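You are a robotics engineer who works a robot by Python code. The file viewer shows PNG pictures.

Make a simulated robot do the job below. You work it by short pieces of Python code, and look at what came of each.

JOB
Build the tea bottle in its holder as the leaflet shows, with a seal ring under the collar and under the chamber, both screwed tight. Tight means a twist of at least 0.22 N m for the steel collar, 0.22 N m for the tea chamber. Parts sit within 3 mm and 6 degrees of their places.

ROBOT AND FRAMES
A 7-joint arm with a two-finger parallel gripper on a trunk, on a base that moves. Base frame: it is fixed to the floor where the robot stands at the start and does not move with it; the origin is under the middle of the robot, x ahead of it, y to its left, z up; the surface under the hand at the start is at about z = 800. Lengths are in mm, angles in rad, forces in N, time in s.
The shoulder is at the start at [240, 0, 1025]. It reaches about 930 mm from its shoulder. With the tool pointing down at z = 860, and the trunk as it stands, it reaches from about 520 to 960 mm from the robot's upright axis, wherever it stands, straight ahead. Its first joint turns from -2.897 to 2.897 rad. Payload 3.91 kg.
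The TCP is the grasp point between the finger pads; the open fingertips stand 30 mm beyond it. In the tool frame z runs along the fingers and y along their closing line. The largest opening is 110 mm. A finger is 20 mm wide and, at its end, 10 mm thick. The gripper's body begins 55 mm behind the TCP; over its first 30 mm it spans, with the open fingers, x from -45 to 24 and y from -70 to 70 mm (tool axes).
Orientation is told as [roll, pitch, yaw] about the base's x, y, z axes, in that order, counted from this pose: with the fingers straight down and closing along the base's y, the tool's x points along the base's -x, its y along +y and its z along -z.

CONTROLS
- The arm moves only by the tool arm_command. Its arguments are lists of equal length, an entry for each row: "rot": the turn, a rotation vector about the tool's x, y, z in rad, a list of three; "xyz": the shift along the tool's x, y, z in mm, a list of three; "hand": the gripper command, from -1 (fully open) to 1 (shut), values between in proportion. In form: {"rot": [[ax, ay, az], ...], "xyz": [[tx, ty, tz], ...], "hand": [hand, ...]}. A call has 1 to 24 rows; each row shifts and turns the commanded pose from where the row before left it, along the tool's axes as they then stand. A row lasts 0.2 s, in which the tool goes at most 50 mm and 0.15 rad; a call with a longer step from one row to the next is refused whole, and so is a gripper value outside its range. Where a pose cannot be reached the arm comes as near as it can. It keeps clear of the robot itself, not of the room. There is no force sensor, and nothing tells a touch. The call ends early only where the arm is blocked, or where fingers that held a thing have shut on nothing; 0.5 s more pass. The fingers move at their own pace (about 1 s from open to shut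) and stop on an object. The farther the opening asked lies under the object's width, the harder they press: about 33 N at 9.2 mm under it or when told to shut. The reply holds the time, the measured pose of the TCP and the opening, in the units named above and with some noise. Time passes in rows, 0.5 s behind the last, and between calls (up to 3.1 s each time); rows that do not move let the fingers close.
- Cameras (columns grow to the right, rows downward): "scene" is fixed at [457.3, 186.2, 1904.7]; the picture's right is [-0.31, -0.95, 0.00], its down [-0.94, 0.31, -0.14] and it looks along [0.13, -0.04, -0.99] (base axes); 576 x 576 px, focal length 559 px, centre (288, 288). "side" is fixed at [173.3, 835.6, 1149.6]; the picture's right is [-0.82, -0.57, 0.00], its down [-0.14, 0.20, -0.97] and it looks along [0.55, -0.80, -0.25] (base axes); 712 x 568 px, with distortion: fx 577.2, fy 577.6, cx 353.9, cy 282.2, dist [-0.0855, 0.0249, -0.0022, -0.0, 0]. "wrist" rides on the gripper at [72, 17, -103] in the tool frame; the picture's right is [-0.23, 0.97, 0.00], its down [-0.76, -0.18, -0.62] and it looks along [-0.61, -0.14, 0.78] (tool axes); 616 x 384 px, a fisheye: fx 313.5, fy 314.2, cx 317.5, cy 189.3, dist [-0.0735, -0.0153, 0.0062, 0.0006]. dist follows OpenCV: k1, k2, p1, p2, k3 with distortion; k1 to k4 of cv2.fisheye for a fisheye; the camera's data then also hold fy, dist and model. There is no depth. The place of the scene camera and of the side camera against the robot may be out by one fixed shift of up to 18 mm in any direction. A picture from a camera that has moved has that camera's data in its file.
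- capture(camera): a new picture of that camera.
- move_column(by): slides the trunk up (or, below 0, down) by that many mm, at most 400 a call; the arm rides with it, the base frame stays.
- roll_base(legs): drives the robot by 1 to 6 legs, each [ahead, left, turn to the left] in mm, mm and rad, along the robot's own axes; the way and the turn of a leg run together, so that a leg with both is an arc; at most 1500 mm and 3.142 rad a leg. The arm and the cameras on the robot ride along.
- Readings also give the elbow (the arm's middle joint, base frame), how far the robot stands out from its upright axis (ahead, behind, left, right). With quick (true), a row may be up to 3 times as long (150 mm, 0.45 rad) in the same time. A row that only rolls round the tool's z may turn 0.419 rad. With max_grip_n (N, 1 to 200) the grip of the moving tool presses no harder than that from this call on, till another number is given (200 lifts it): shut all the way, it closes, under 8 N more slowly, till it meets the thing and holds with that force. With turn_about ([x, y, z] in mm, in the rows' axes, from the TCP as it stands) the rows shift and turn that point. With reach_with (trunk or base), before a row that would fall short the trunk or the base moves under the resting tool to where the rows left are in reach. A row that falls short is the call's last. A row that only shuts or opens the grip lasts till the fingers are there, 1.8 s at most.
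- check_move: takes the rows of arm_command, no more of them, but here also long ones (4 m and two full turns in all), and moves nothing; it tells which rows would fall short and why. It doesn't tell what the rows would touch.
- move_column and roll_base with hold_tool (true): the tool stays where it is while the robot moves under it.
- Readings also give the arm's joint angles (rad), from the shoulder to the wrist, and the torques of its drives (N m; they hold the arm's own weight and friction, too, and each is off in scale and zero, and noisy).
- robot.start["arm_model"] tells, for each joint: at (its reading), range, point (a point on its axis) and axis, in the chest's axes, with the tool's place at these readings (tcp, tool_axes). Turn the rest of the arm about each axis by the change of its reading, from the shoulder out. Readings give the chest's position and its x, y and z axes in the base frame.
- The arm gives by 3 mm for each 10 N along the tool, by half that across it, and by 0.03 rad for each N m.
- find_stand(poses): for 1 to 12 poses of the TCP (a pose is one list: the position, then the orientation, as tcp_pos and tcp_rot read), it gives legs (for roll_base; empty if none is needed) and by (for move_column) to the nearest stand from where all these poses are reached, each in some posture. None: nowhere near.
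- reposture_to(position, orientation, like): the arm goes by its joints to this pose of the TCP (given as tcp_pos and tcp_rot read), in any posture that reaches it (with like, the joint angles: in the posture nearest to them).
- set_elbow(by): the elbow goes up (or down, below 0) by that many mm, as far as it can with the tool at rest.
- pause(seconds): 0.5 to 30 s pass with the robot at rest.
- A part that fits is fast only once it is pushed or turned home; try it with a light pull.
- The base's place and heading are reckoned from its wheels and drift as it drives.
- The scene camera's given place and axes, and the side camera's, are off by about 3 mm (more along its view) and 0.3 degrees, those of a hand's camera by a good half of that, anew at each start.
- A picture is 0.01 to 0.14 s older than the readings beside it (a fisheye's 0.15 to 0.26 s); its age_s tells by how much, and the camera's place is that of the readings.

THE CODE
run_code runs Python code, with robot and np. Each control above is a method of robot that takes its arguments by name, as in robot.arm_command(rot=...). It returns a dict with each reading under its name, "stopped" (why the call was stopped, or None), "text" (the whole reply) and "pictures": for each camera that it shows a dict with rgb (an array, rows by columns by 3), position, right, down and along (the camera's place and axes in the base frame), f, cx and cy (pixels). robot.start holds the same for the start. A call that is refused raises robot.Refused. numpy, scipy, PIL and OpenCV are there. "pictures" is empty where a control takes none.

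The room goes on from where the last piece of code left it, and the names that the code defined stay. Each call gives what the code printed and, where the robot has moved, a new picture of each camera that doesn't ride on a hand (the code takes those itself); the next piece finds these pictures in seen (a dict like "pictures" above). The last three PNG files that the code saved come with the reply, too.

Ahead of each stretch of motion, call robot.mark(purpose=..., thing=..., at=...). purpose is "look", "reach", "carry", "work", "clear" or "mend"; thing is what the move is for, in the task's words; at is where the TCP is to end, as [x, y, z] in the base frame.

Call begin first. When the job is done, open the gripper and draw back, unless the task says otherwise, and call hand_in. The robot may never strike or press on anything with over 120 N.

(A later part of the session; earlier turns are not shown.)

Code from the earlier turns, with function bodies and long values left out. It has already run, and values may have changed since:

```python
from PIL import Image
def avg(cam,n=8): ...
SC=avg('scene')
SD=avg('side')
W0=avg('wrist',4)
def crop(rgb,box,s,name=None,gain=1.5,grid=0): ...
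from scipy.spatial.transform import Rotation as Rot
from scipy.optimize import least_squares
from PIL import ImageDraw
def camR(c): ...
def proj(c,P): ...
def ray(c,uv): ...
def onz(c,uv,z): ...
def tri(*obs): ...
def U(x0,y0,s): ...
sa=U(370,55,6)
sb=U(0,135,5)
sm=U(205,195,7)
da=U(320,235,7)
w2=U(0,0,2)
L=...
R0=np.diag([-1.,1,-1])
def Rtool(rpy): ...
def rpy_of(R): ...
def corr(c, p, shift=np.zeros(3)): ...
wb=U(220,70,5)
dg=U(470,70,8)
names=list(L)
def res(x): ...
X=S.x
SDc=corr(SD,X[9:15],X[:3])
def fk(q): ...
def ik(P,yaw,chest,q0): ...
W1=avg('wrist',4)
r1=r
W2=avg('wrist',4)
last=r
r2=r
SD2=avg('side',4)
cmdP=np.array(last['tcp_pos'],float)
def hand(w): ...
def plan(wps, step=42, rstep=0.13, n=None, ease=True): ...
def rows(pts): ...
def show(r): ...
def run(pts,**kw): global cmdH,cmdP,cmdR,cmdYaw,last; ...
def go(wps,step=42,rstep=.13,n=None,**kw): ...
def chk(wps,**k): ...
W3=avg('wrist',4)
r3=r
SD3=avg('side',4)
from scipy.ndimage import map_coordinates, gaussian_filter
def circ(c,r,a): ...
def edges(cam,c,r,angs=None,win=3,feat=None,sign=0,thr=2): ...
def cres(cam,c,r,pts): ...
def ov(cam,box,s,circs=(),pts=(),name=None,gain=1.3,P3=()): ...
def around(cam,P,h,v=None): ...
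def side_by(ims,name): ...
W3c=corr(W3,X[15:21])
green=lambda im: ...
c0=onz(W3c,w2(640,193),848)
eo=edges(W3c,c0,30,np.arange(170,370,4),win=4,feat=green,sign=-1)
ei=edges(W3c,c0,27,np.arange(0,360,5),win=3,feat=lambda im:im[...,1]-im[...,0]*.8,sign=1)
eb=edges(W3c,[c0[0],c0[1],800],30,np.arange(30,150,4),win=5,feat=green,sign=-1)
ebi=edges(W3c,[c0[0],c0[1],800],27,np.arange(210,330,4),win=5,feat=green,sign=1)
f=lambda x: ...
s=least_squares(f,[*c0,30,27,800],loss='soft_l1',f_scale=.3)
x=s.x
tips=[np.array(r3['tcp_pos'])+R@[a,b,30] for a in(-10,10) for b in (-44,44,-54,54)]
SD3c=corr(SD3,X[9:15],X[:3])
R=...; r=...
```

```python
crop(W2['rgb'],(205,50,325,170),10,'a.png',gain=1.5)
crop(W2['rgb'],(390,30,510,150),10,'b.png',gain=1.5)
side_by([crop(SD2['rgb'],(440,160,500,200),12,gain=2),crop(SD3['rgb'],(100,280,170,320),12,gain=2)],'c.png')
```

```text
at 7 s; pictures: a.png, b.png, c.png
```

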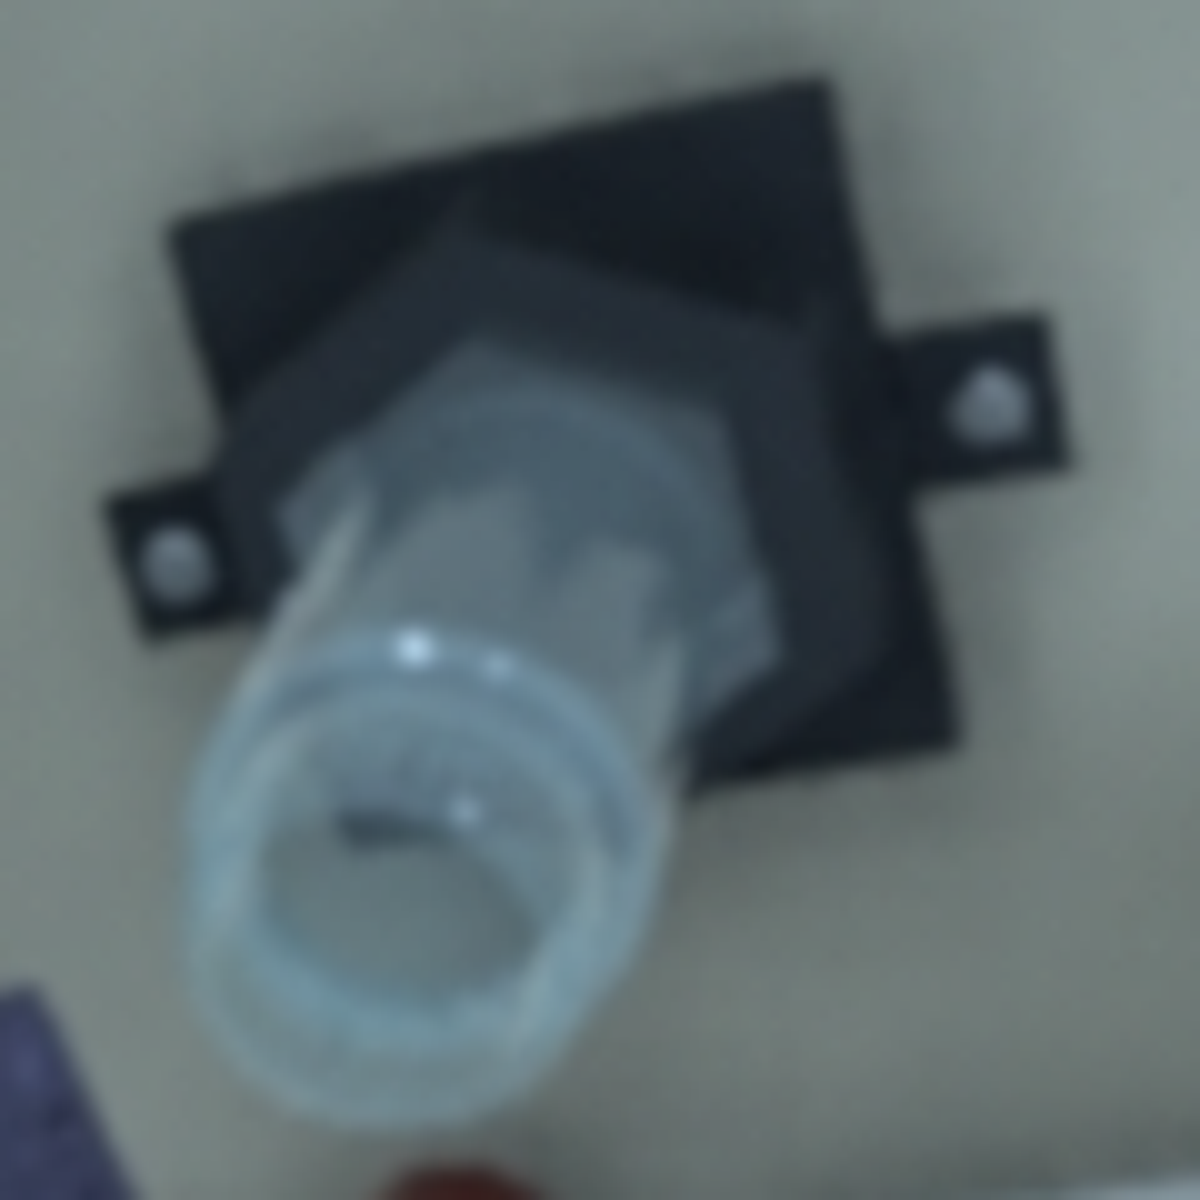

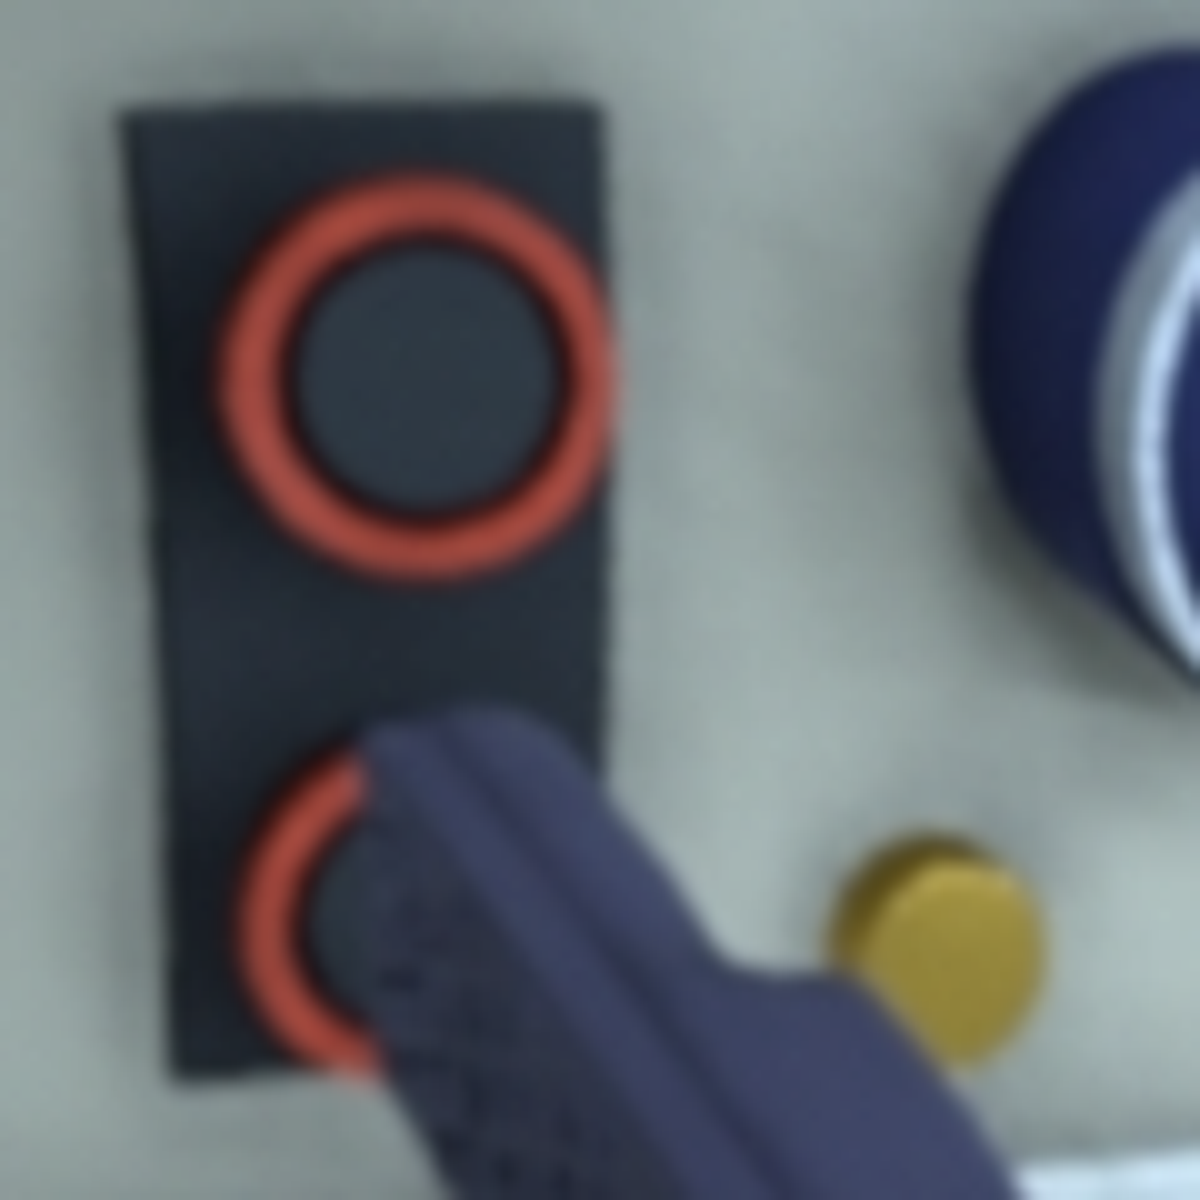

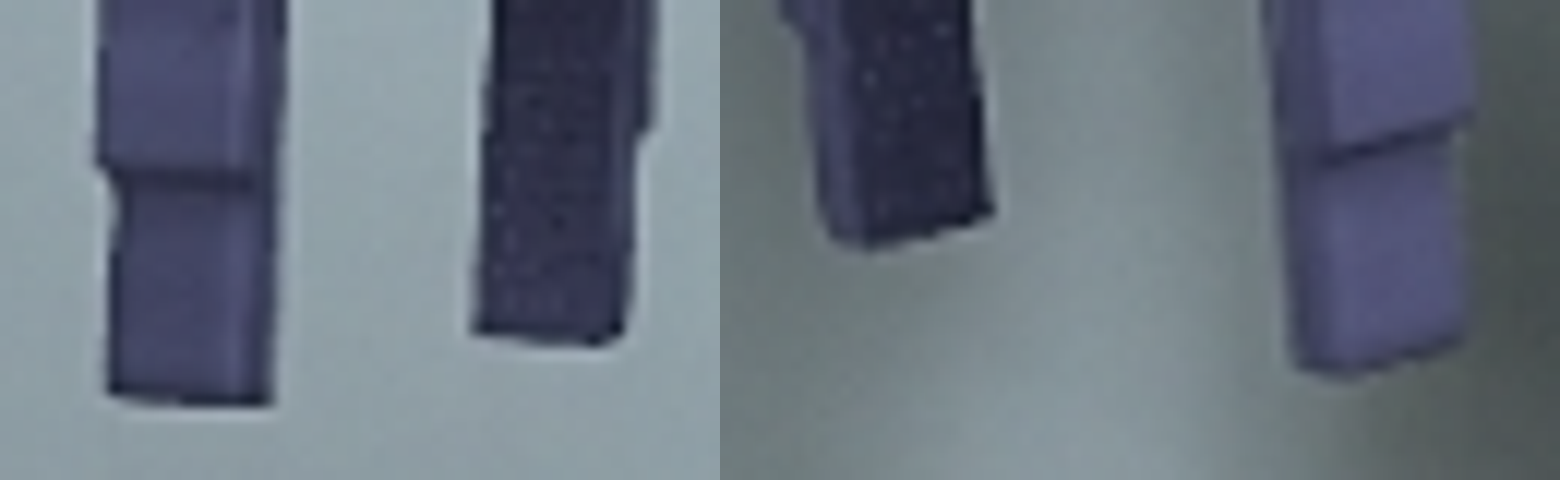

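```python
crop(SC['rgb'],(383,205,463,275),15,'a.png',gain=2)
crop(SD['rgb'],(415,248,495,338),13,'b.png',gain=2)
side_by([crop(SD['rgb'],(218,405,288,470),11,gain=1.7),crop(SC['rgb'],(136,315,178,357),16,gain=1.5)],'c.png')
```

```text
at 7 s; pictures: a.png, b.png, c.png
```

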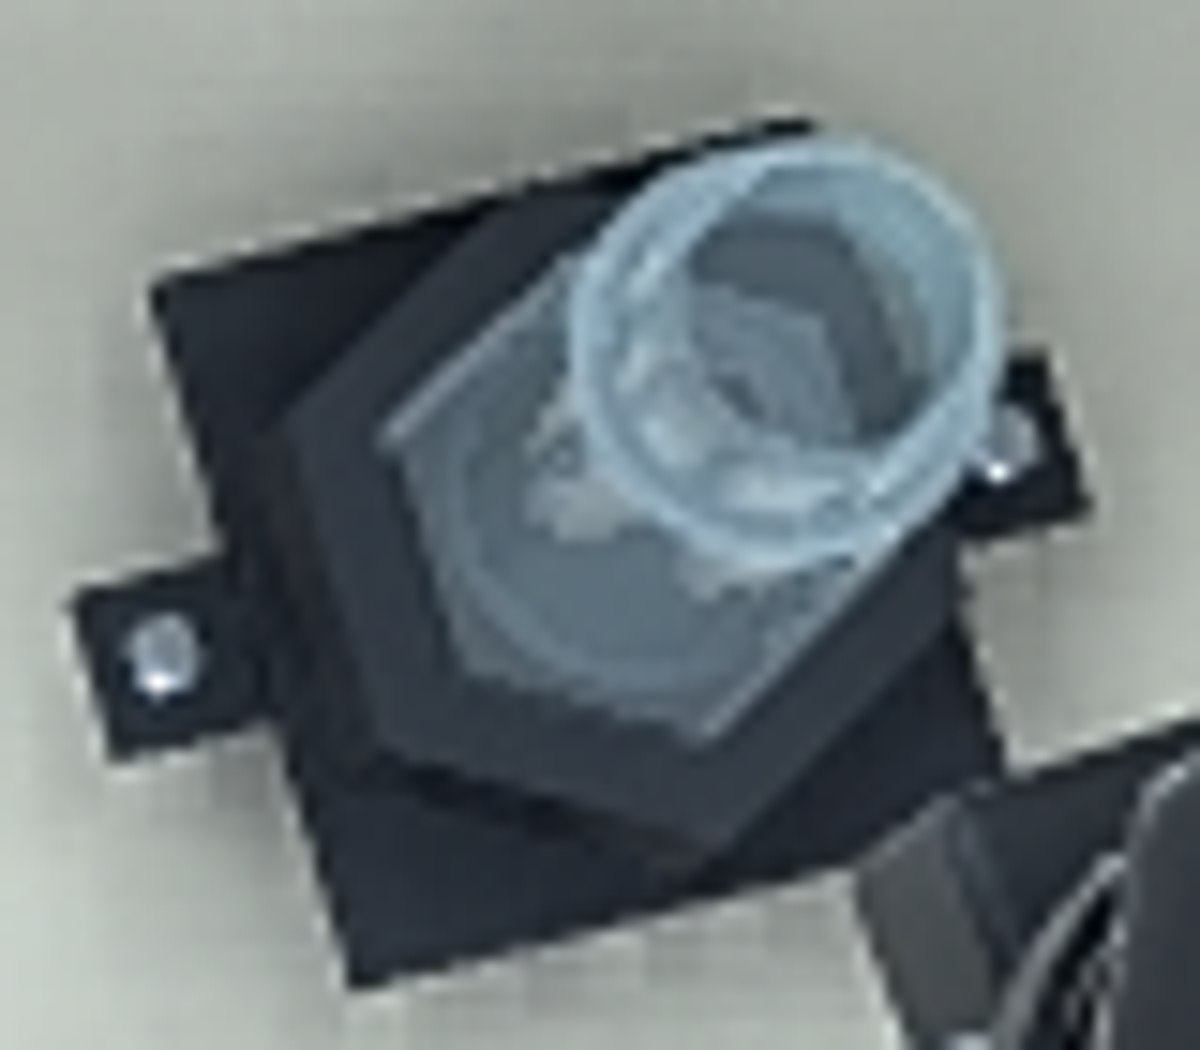

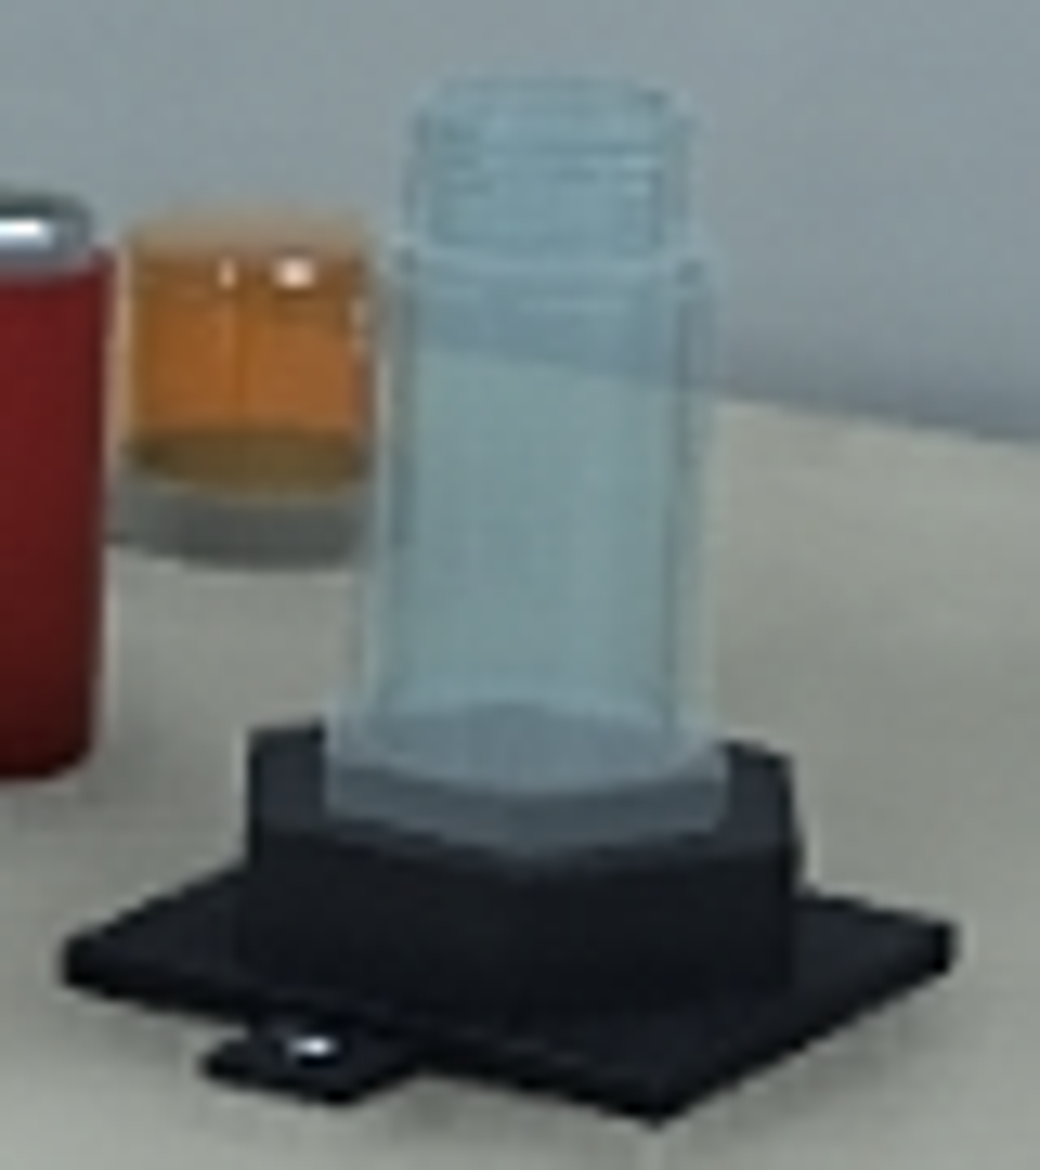

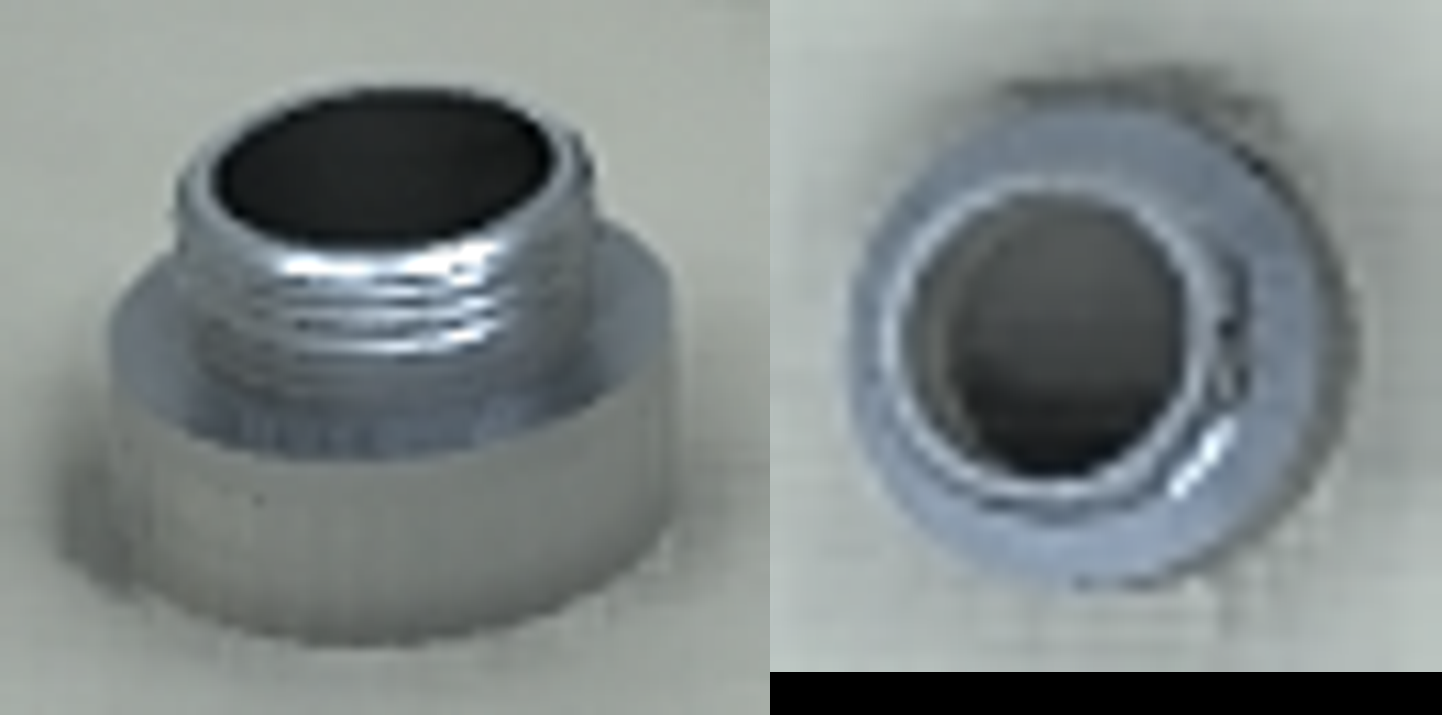

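```python
MP=np.array([71.9,16.9,-102.8]); MR=camR(dict(right=[-.2282,.9736,0],down=[-.7609,-.1783,-.6239],along=[-.6074,-.1424,.7815]))
def toolpose(W,r):
    Rc=camR(W).T@MR; Pc=W['position']-Rc@MP
    p,R,_=fk(np.array(r['joint angles'])); Rr=Rtool(r['tcp_rot'])
    return .55*Pc+.45*np.array(r['tcp_pos']), Rot.from_matrix([Rc,Rr]).mean(weights=[.6,.4]).as_matrix()
PAR={}; OBS={}; FR={}
def par(n,v,s=None,mean=None):
    v=np.atleast_1d(np.array(v,float)); PAR[n]=[v,v.copy() if mean is None else np.array(mean,float),np.broadcast_to(1e3 if s is None else np.array(s,float),v.shape)]
def vals(): return {k:v[0] for k,v in PAR.items()}
def addframe(n,W,r):
    P,R=toolpose(W,r); FR[n]=(W,P,R); par('d'+n,np.zeros(6),[.3,.3,.3,.0008,.0008,.0015])
def tool(n,V=None):
    V=V or vals(); W,P,R=FR[n]; d=V['d'+n]; return P+d[:3],Rot.from_rotvec(d[3:]).as_matrix()@R
def wcam(W,P,R,V=None):
    V=V or vals(); c=dict(W); c['position']=P+R@MP; c['right'],c['down'],c['along']=MR@R.T; return corr(c,V['mount'])
def cam(n,V=None,img=None):
    V=V or vals()
    if n=='sc': c=corr(SC,V['sc'],V['shift'])
    elif n=='sd': c=corr(SD,V['sd'],V['shift'])
    elif n=='tool': c=wcam(W0,np.zeros(3),np.eye(3),V)
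    else: c=wcam(FR[n][0],*tool(n,V),V)
    if img is not None: c['rgb']=img['rgb']
    return c
class Cams(dict):
    def __init__(s,V): s.V=V
    def __missing__(s,k): s[k]=cam(k,s.V); return s[k]
class Track(dict):
    def __init__(s,V): super().__init__(V); s.used=set()
    def __getitem__(s,k): s.used.add(k); return super().__getitem__(k)
def solve(it=12,free=None):
    global COV,IDX
    ks=[k for k in PAR if free is None or k in free]; IDX={}; n=0
    for k in ks: IDX[k]=slice(n,n+len(PAR[k][0])); n+=len(PAR[k][0])
    for i in range(it):
        V=vals(); Hs=np.zeros((n,n)); g=np.zeros(n); tot=0
        for k in ks:
            v,m,s=PAR[k]; Hs[IDX[k],IDX[k]]+=np.diag(1/s**2); g[IDX[k]]+=(v-m)/s**2
        for name,f in OBS.items():
            T=Track(V); r0=np.ravel(f(T,Cams(T))); us=[k for k in T.used if k in IDX]
            if not us: continue
            J=np.zeros((len(r0),n))
            for k in us:
                for j in range(len(V[k])):
                    V2=dict(V); v=V[k].copy(); v[j]+=1e-5; V2[k]=v; J[:,IDX[k].start+j]=(np.ravel(f(V2,Cams(V2)))-r0)/1e-5
            rob=getattr(f,'rob',1.5); w=1/(1+(r0/rob)**2); Hs+=J.T@(J*w[:,None]); g+=J.T@(w*r0); tot+=(w*r0**2).sum()
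        dx=-np.linalg.solve(Hs,g)
        for k in ks: PAR[k][0]=PAR[k][0]+dx[IDX[k]]
        if np.abs(dx).max()<.01: break
    COV=np.linalg.inv(Hs); print('iters',i,'cost',round(tot,1))
def rep(*ks):
    for k in ks:
        v=PAR[k][0].copy(); s=np.sqrt(np.diag(COV))[IDX[k]] if k in IDX else v*0
        if k in('sc','sd','mount') or k.startswith('dw'): v[3:]*=57.3; s[3:]*=57.3
        print(k,v,'+-',s)
def resid(th=1.5):
    V=vals(); C=Cams(V)
    for k,f in OBS.items():
        r=np.ravel(f(V,C))
        if np.sqrt(np.mean(r**2))>th*getattr(f,'rob',1.5)/1.5: print('  res',k,r if len(r)<4 else np.sqrt(np.mean(r**2)))
def optp(name,cn,fn,uv,s=.4): OBS[name+'@'+cn]=lambda V,C:(proj(C[cn],fn(V))[0]-uv)/s
def ocirc(name,cn,fn,pts,s=.3):
    k=np.sqrt(max(len(pts),5)/5); f=lambda V,C:cres(C[cn],*fn(V),pts)/(s*k); f.rob=1.5/k; OBS[name+'@'+cn]=f
sg_=np.array([2,2,4,.004,.004,.004])
par('shift',X[:3],10,np.zeros(3)); par('sc',X[3:9],sg_,np.zeros(6)); par('sd',X[9:15],sg_,np.zeros(6)); par('mount',np.zeros(6),sg_*.6); par('pad',[9.5,30,0],[.7,.5,.3]); par('tz',[800],3)
addframe('w0',W0,robot.start); par('dw0',np.zeros(6),[1.2,1.2,.5,.001,.001,.003]); addframe('w2',W2,r2); addframe('w3',W3,r3)
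w2a=U(205,50,10); w2b=U(390,30,10); sh_=U(383,205,15); dh=U(415,248,13); dc=U(218,405,11); sc_=lambda X_,Y:U(136,315,16)(X_-770,Y)
Pm=dict(zip(names,X[21:].reshape(-1,3)))
LM={'screwL':dict(sc=sh_(165,652),sd=dh(310,1038),w0=wb(529,313),w2=w2a(990,405)),
'screwR':dict(sc=sh_(1003,440),w0=wb(139,374),w2=w2a(178,563)),
'trayD':dict(sc=sm(671,739),w0=wb(1215,77),w2=w2b(608,108)),
'trayB':dict(sc=sm(774,181)),
'ringN':dict(sc=sm(762,580),sd=da(520,789),w2=w2b(428,380)),
'ringF':dict(sc=sm(690,310),sd=da(245,713)),
'collartop':dict(sc=sc_(1045,335),sd=dc(385,167),w3=w2(48,260),w2=w2(1182,127)),
'leafTL':dict(sc=L['leafTL'][0],sd=L['leafTL'][1]),'leafTR':dict(sc=L['leafTR'][0],sd=L['leafTR'][1]),'can':dict(sc=L['can'][0],sd=L['can'][1]),
'redtop':dict(sc=sa(413,642),sd=da(665,200),w2=w2(485,425)),
'leafBR':dict(sc=sa(204,763),w0=wb(416,677),w2=w2(566,347)),
}
del LM['trayB']
for k,o in LM.items():
    par(k,Pm[k])
    for cn,uv in o.items(): optp(k,cn,lambda V,k=k:V[k],uv,.3 if k.startswith(('screw','ring')) else .6)
# pads
def padpt(V,a,b,w): return np.array([a*V['pad'][0],b*(w/2+V['pad'][2]),V['pad'][1]])
for nm,a,b,w,uv in [('a',1,-1,88.1,U(205,135,14)(310,112)),('b',-1,-1,88.1,U(205,135,14)(492,538)),('c',1,1,88.1,U(390,95,14)(200,158)),('d',-1,1,88.1,U(390,95,14)(250,645)),('e',1,-1,110.1,U(185,140,14)(330,105)),('f',-1,-1,110.1,U(185,140,14)(528,515)),('g',1,1,110.1,U(410,92,14)(218,145))]:
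    optp('pad'+nm,'tool',lambda V,a=a,b=b,w=w:padpt(V,a,b,w),uv,.5)
def tp(fr,a,b,w): 
    def f(V): P,R=tool(fr,V); return P+R@padpt(V,a,b,w)
    return f
d2=U(440,160,12); d3=lambda X_,Y:U(100,280,12)(X_-720,Y)
for nm,fr,a,b,w,uv in [('0a','w0',1,1,110.1,dg(315,1005)),('0b','w0',-1,-1,110.1,dg(413,960)),('2a','w2',1,1,110.1,d2(274,406)),('2b','w2',-1,-1,110.1,d2(471,338)),('3a','w3',-1,1,88.1,d3(997,215)),('3b','w3',1,1,88.1,d3(868,251))]:
    optp('tip'+nm,'sd',tp(fr,a,b,w),uv,.4)
# sleeve
par('sleeve',[919.4,349.3,50,29.6,26.4])
top=lambda i:(lambda V:([V['sleeve'][0],V['sleeve'][1],V['tz'][0]+V['sleeve'][2]],V['sleeve'][i])); bot=lambda i:(lambda V:([V['sleeve'][0],V['sleeve'][1],V['tz'][0]],V['sleeve'][i]))
ocirc('slo','w3',top(3),eo); ocirc('sli','w3',top(4),ei); ocirc('slb','w3',bot(3),eb); ocirc('slbi','w3',bot(4),ebi,.6)
optp('sleevetop','sc',lambda V:top(3)(V)[0],sb(710,152),.3); optp('sleevetop','sd',lambda V:top(3)(V)[0],U(80,240,7)(391,666),.3)
solve(); rep(*PAR); resid()
```

```text
iters 8 cost 19.7
shift [-6.83  8.45 -1.76] +- [2.54 2.73 2.57]
sc [-1.16 -0.38  1.52  0.02 -0.38  0.18] +- [1.84 1.86 2.59 0.15 0.13 0.09]
sd [ 1.22 -0.22 -0.57 -0.06  0.03 -0.23] +- [1.8  1.84 2.87 0.13 0.11 0.06]
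mount [ 0.08 -1.24 -1.17 -0.12  0.1   0.03] +- [0.28 0.41 0.81 0.1  0.09 0.08]
pad [ 9.76 29.91  0.32] +- [0.12 0.47 0.23]
tz [800.2] +- [1.16]
dw0 [ 0.11  0.58 -0.41  0.01 -0.   -0.03] +- [0.54 0.63 0.4  0.05 0.05 0.14]
dw2 [ 0.05 -0.03  0.25  0.   -0.02 -0.  ] +- [0.29 0.29 0.27 0.04 0.04 0.07]
dw3 [-0.06 -0.01 -0.11  0.   -0.   -0.03] +- [0.3  0.3  0.29 0.05 0.04 0.08]
screwL [612.17 -72.35 805.57] +- [0.62 0.62 0.99]
screwR [ 604.38 -187.98  804.87] +- [1.19 1.41 3.04]
trayD [573.08 137.42 803.6 ] +- [1.07 1.14 2.78]
ringN [604.88  99.75 821.68] +- [0.56 0.63 0.79]
ringF [684.29  94.71 822.1 ] +- [0.68 0.78 0.89]
collartop [593.44 426.67 837.65] +- [0.88 0.86 0.92]
leafTL [ 913.06  271.54 1064.51] +- [1.24 1.03 1.15]
leafTR [ 887.77 -146.72 1063.74] +- [1.38 1.43 1.62]
can [663.15 585.36 877.98] +- [1.34 0.95 1.33]
redtop [ 729.   -186.95  890.6 ] +- [1.27 1.3  1.68]
leafBR [ 734.76 -137.33  807.36] +- [2.1  1.3  3.36]
sleeve [920.04 350.84  49.07  29.44  26.23] +- [0.34 0.43 0.76 0.16 0.15]
at 7 s; pictures: none, as the robot has not moved
```

```python
def snap(n,k=4):
    W=avg('wrist',k); addframe(n,W,last); P,R=tool(n); print(n,'tool',P,rpy_of(R).round(4).tolist(),'off',P-cmdP); return W
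off=tool('w3')[0]-cmdP; print(off)
robot.mark(purpose='reach',thing='green sleeve',at=[920,351,859])
t=np.array([920,350.8,859])-off
pts=plan([(*t,-1.55,hand(84))],step=25)
run(np.r_[pts,[[*t,-1.55,1]]],max_grip_n=22)
W4=snap('w4'); SD4=avg('side',4)
crop(W4['rgb'],(0,0,616,384),2,'a.png')
```

```text
[ 0.83 -1.51 -0.54]
t 10.0 tcp [918.1, 351.3, 860.9] rot [0.001, 0.001, -1.552] cmd [919.17 352.31 859.54] -1.55 w 58.4 stopped None 
   q [-0.152, 1.571, -1.813, 0.726, -1.388, 1.412, -0.726] tau [0.54, 25.51, 7.65, -2.59, 0.02, 0.12, 0.04] elbow [660.7, 104.3, 1114.8] chest [209.6, 15.7, 1125.3]
w4 tool [918.15 351.96 860.36] [0.0, 0.0011, -1.5511] off [-1.02 -0.36  0.82]
at 10 s; pictures: scene, side, a.png
```

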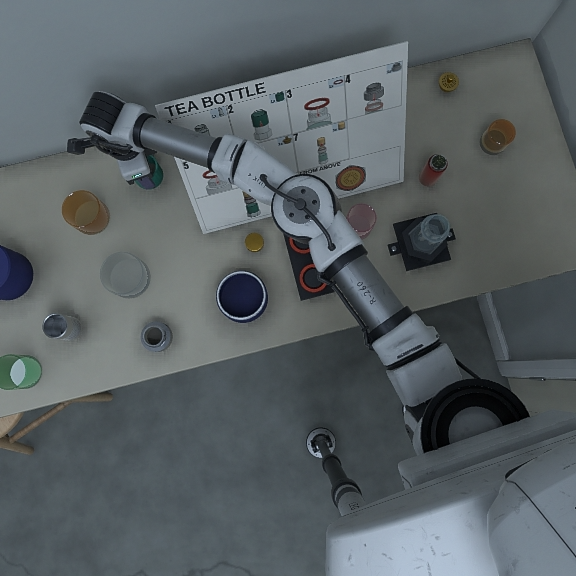

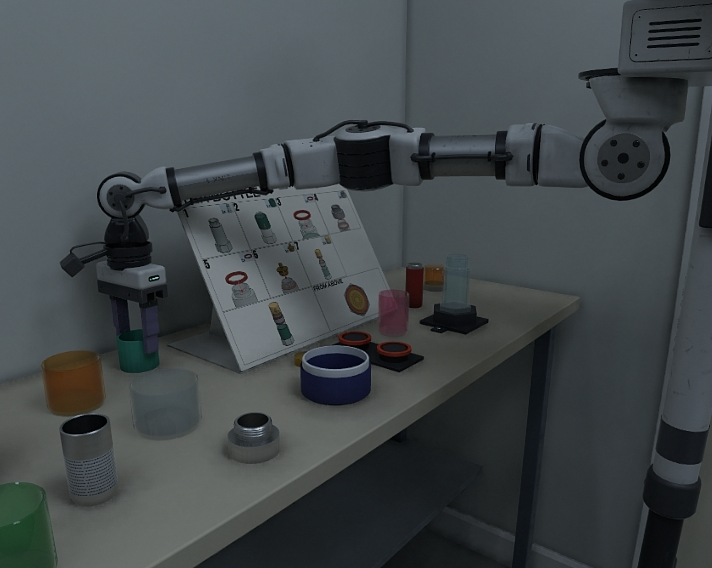

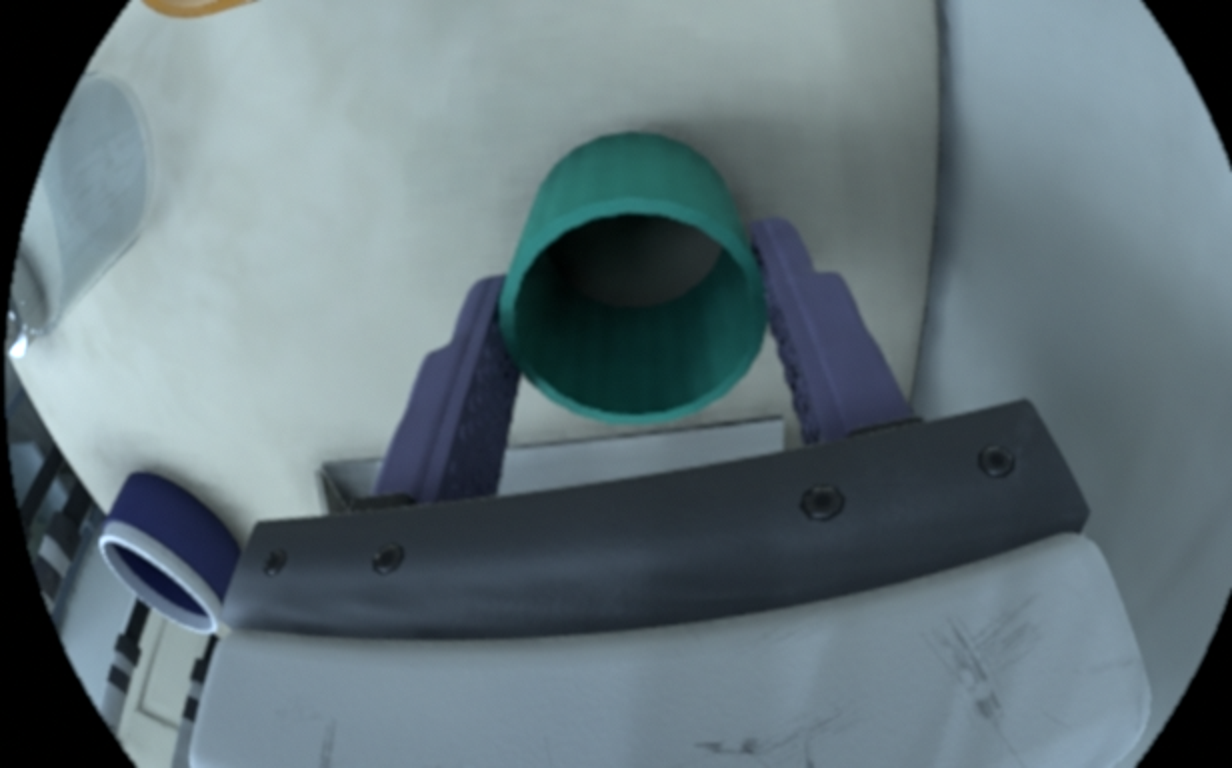

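```python
robot.mark(purpose='carry',thing='green sleeve',at=[608,-130,897])
wp=[(916,354,925,-1.55,1),(860,356,1000,-1.35,1),(735,280,1040,-.9,1),(645,60,1045,-.35,1),(608.3,-130,1030,0.1,1)]
pts=plan(wp); print(len(pts),robot.check_move(**rows(pts)[0])['text'])
run(pts)
W5=snap('w5'); SD5=avg('side',6)
crop(W5['rgb'],(130,0,500,240),3.5,'a.png')
crop(SD5['rgb'],(405,180,505,340),8,'b.png',gain=2)
```

```text
19 every row is in reach
t 14.2 tcp [608.8, -131.5, 1030.6] rot [0.003, -0.002, 0.098] cmd [ 608.3 -130.  1030. ] 0.1 w 58.4 stopped None 
   q [1.632, 1.669, -1.262, 2.327, -1.285, 1.721, -2.505] tau [0.25, 13.44, 9.81, -2.54, -0.04, 0.16, 0.11] elbow [321.6, -343.6, 1168.8] chest [209.4, 14.5, 1124.8]
w5 tool [ 608.5  -131.67 1030.77] [0.0038, -0.0014, 0.0973] off [ 0.2  -1.67  0.77]
at 14 s; pictures: scene, side, a.png, b.png
```

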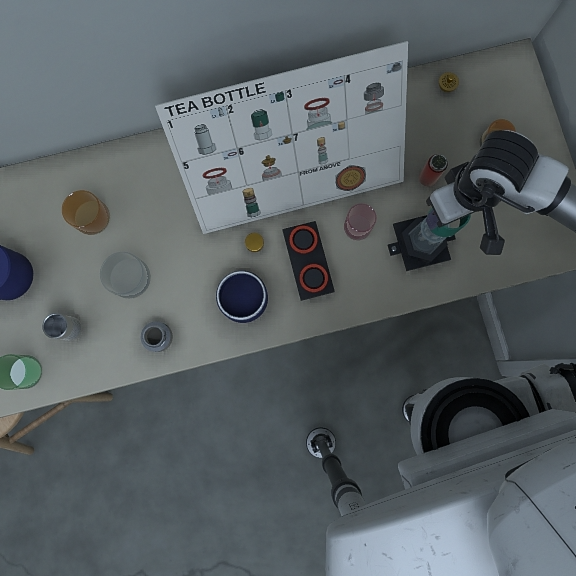

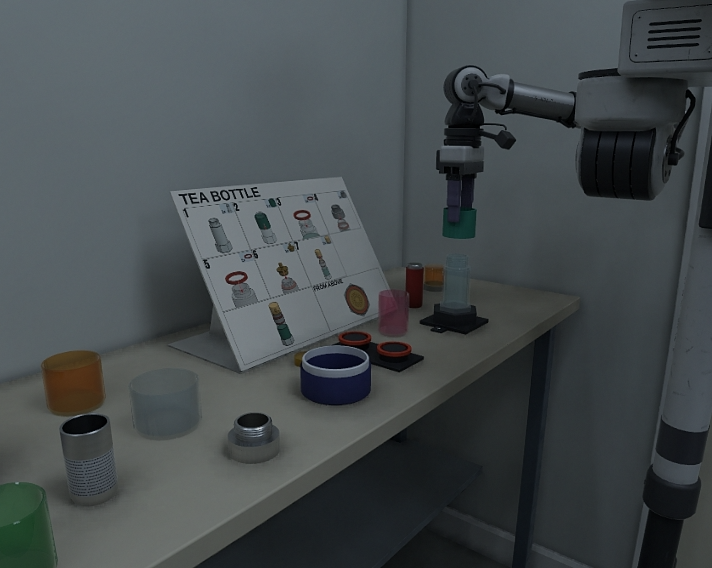

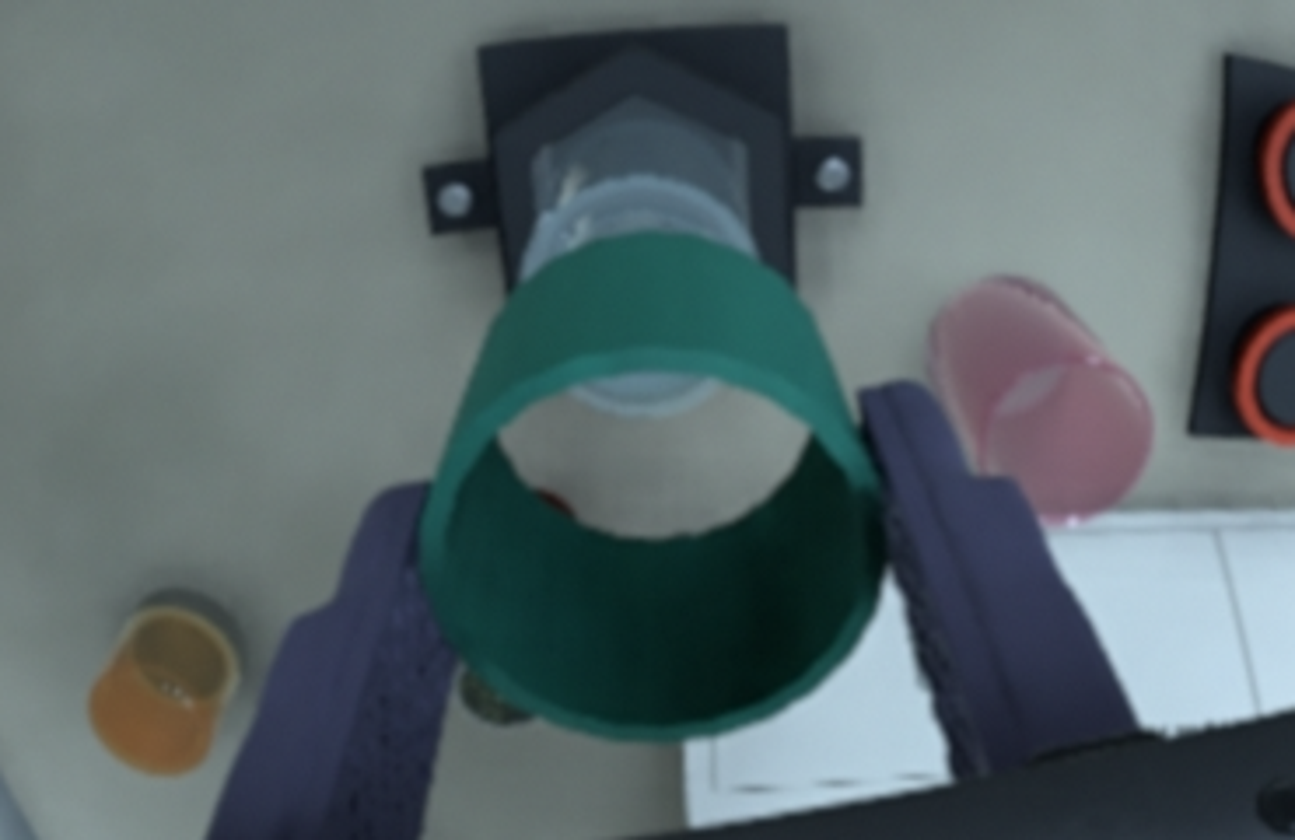

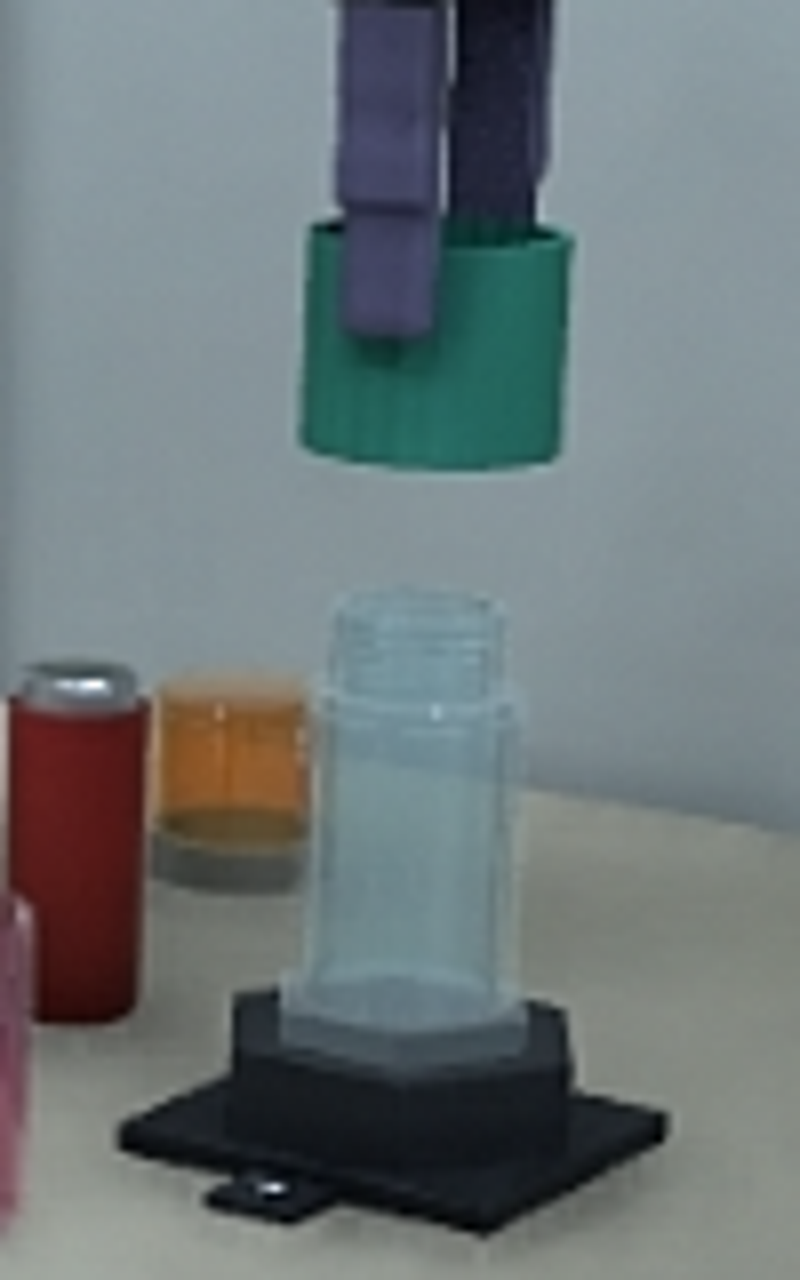

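```python
def objcam(c,P,R):
    d=dict(c); d['position']=R.T@(c['position']-P); d['right'],d['down'],d['along']=camR(c)@R; return d
def held(V,h,fr):
    P,R=tool(fr,V); a=V[h]; return P+R@a[:3], R@Rot.from_rotvec([a[3],a[4],0]).as_matrix()@R0
def hcam(cn,h,fr,img=None): V=vals(); return objcam(cam(cn,V,img),*held(V,h,fr))
def ohcirc(name,cn,h,fr,fn,pts,s=.3):
    k=np.sqrt(max(len(pts),5)/5)
    def f(V,C): z,r=fn(V); return cres(objcam(C[cn],*held(V,h,fr)),[0,0,z],r,pts)/(s*k)
    f.rob=1.5/k; OBS[name+'@'+cn+fr]=f
def blob(img,uv,r=6,th=.45):
    g=img['rgb'].mean(2); yy,xx=np.mgrid[:g.shape[0],:g.shape[1]]
    for i in range(3):
        m=np.hypot(xx-uv[0],yy-uv[1])<r; lo,hi=np.percentile(g[m],15),np.percentile(g[m],85); w=np.clip((g-lo)/(hi-lo),0,.6)*m; uv=np.array([(w*xx).sum(),(w*yy).sum()])/w.sum()
    return uv
w5=U(130,0,3.5)
for k,uv in (('screwL',w5(831,174)),('screwR',w5(454,199))):
    u=blob(W5,uv,7.5); print(uv,u); optp(k,'w5',lambda V,k=k:V[k],u,.3)
par('hs',[0,0,60,0,0],[5,.2,5,.003,.01]); solve()
c=hcam('w5','hs','w5'); V=vals(); Hs,ro,ri=V['sleeve'][2:]
E=[edges(c,[0,0,Hs],ro,np.arange(-100,85,4),win=6,feat=green,sign=-1),edges(c,[0,0,Hs],ri,np.arange(0,360,4),win=5,feat=green,sign=1),
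   edges(c,[0,0,0],ro,np.arange(115,225,4),win=5,feat=green,sign=-1),edges(c,[0,0,0],ri,np.arange(-80,55,4),win=5,feat=green,sign=1)]
fns=[lambda V:(V['sleeve'][2],V['sleeve'][3]),lambda V:(V['sleeve'][2],V['sleeve'][4]),lambda V:(0,V['sleeve'][3]),lambda V:(0,V['sleeve'][4])]
for i in range(4): ohcirc('sl%d'%i,'w5','hs','w5',fns[i],E[i],.4)
OBS['sl_on_table']=lambda V,C:(held(V,'hs','w4')[0][2]-V['tz'][0])/.3
c=hcam('sd','hs','w5',SD5); es=edges(c,[0,0,0],ro,np.arange(25,205,6),win=2.5,feat=green,sign=-1); ohcirc('sl2','sd','hs','w5',fns[2],es)
solve(); rep('hs','sleeve','tz','mount','screwL','screwR'); resid(); V=vals(); B=(V['screwL']+V['screwR'])/2; print(B)
print('sleeve bottom',held(V,'hs','w5')[0])
cs=[([B[0],B[1],931.5],19.5),([B[0],B[1],909],25),([B[0],B[1],836],25)]
ov(hcam('w5','hs','w5'),(230,40,400,220),6,[([0,0,f(V)[0]],f(V)[1]) for f in fns],E,'a.png')
side_by([ov(cam('sd',img=SD5),(432,225,482,325),10,cs+[(held(V,'hs','w5')[0],ro)],[es],gain=2),ov(cam('w5'),(265,20,365,125),9,cs,gain=1.7)],'b.png')
side_by([ov(cam('sc'),(402,208,457,263),13,cs,gain=2),ov(cam('w2'),(215,80,290,170),9,cs,gain=1.7)],'c.png')
```

```text
[366.93  49.21] [368.15  49.35]
[259.21  56.36] [259.19  56.57]
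iters 10 cost 26.8
iters 9 cost 44.7
hs [-0.75 -0.13 60.11  0.   -0.01] +- [0.26 0.13 0.67 0.   0.  ]
sleeve [920.08 350.69  48.8   29.57  26.4 ] +- [0.33 0.4  0.4  0.14 0.13]
tz [800.09] +- [0.74]
mount [ 0.18 -1.34 -1.12 -0.14  0.09  0.01] +- [0.27 0.4  0.76 0.09 0.08 0.07]
screwL [612.82 -72.9  805.92] +- [0.51 0.58 0.98]
screwR [ 606.62 -190.18  801.07] +- [0.84 1.14 2.61]
  res redtop@w2 [-0.53  2.61]
  res screwL@w5 [ 9.93 -0.56]
  res screwR@w5 [ 9.78 -0.69]
  res sl0@w5w5 0.7903081530562452
[ 609.72 -131.54  803.5 ]
sleeve bottom [ 609.01 -131.29  970.35]
at 14 s; pictures: a.png, b.png, c.png
```

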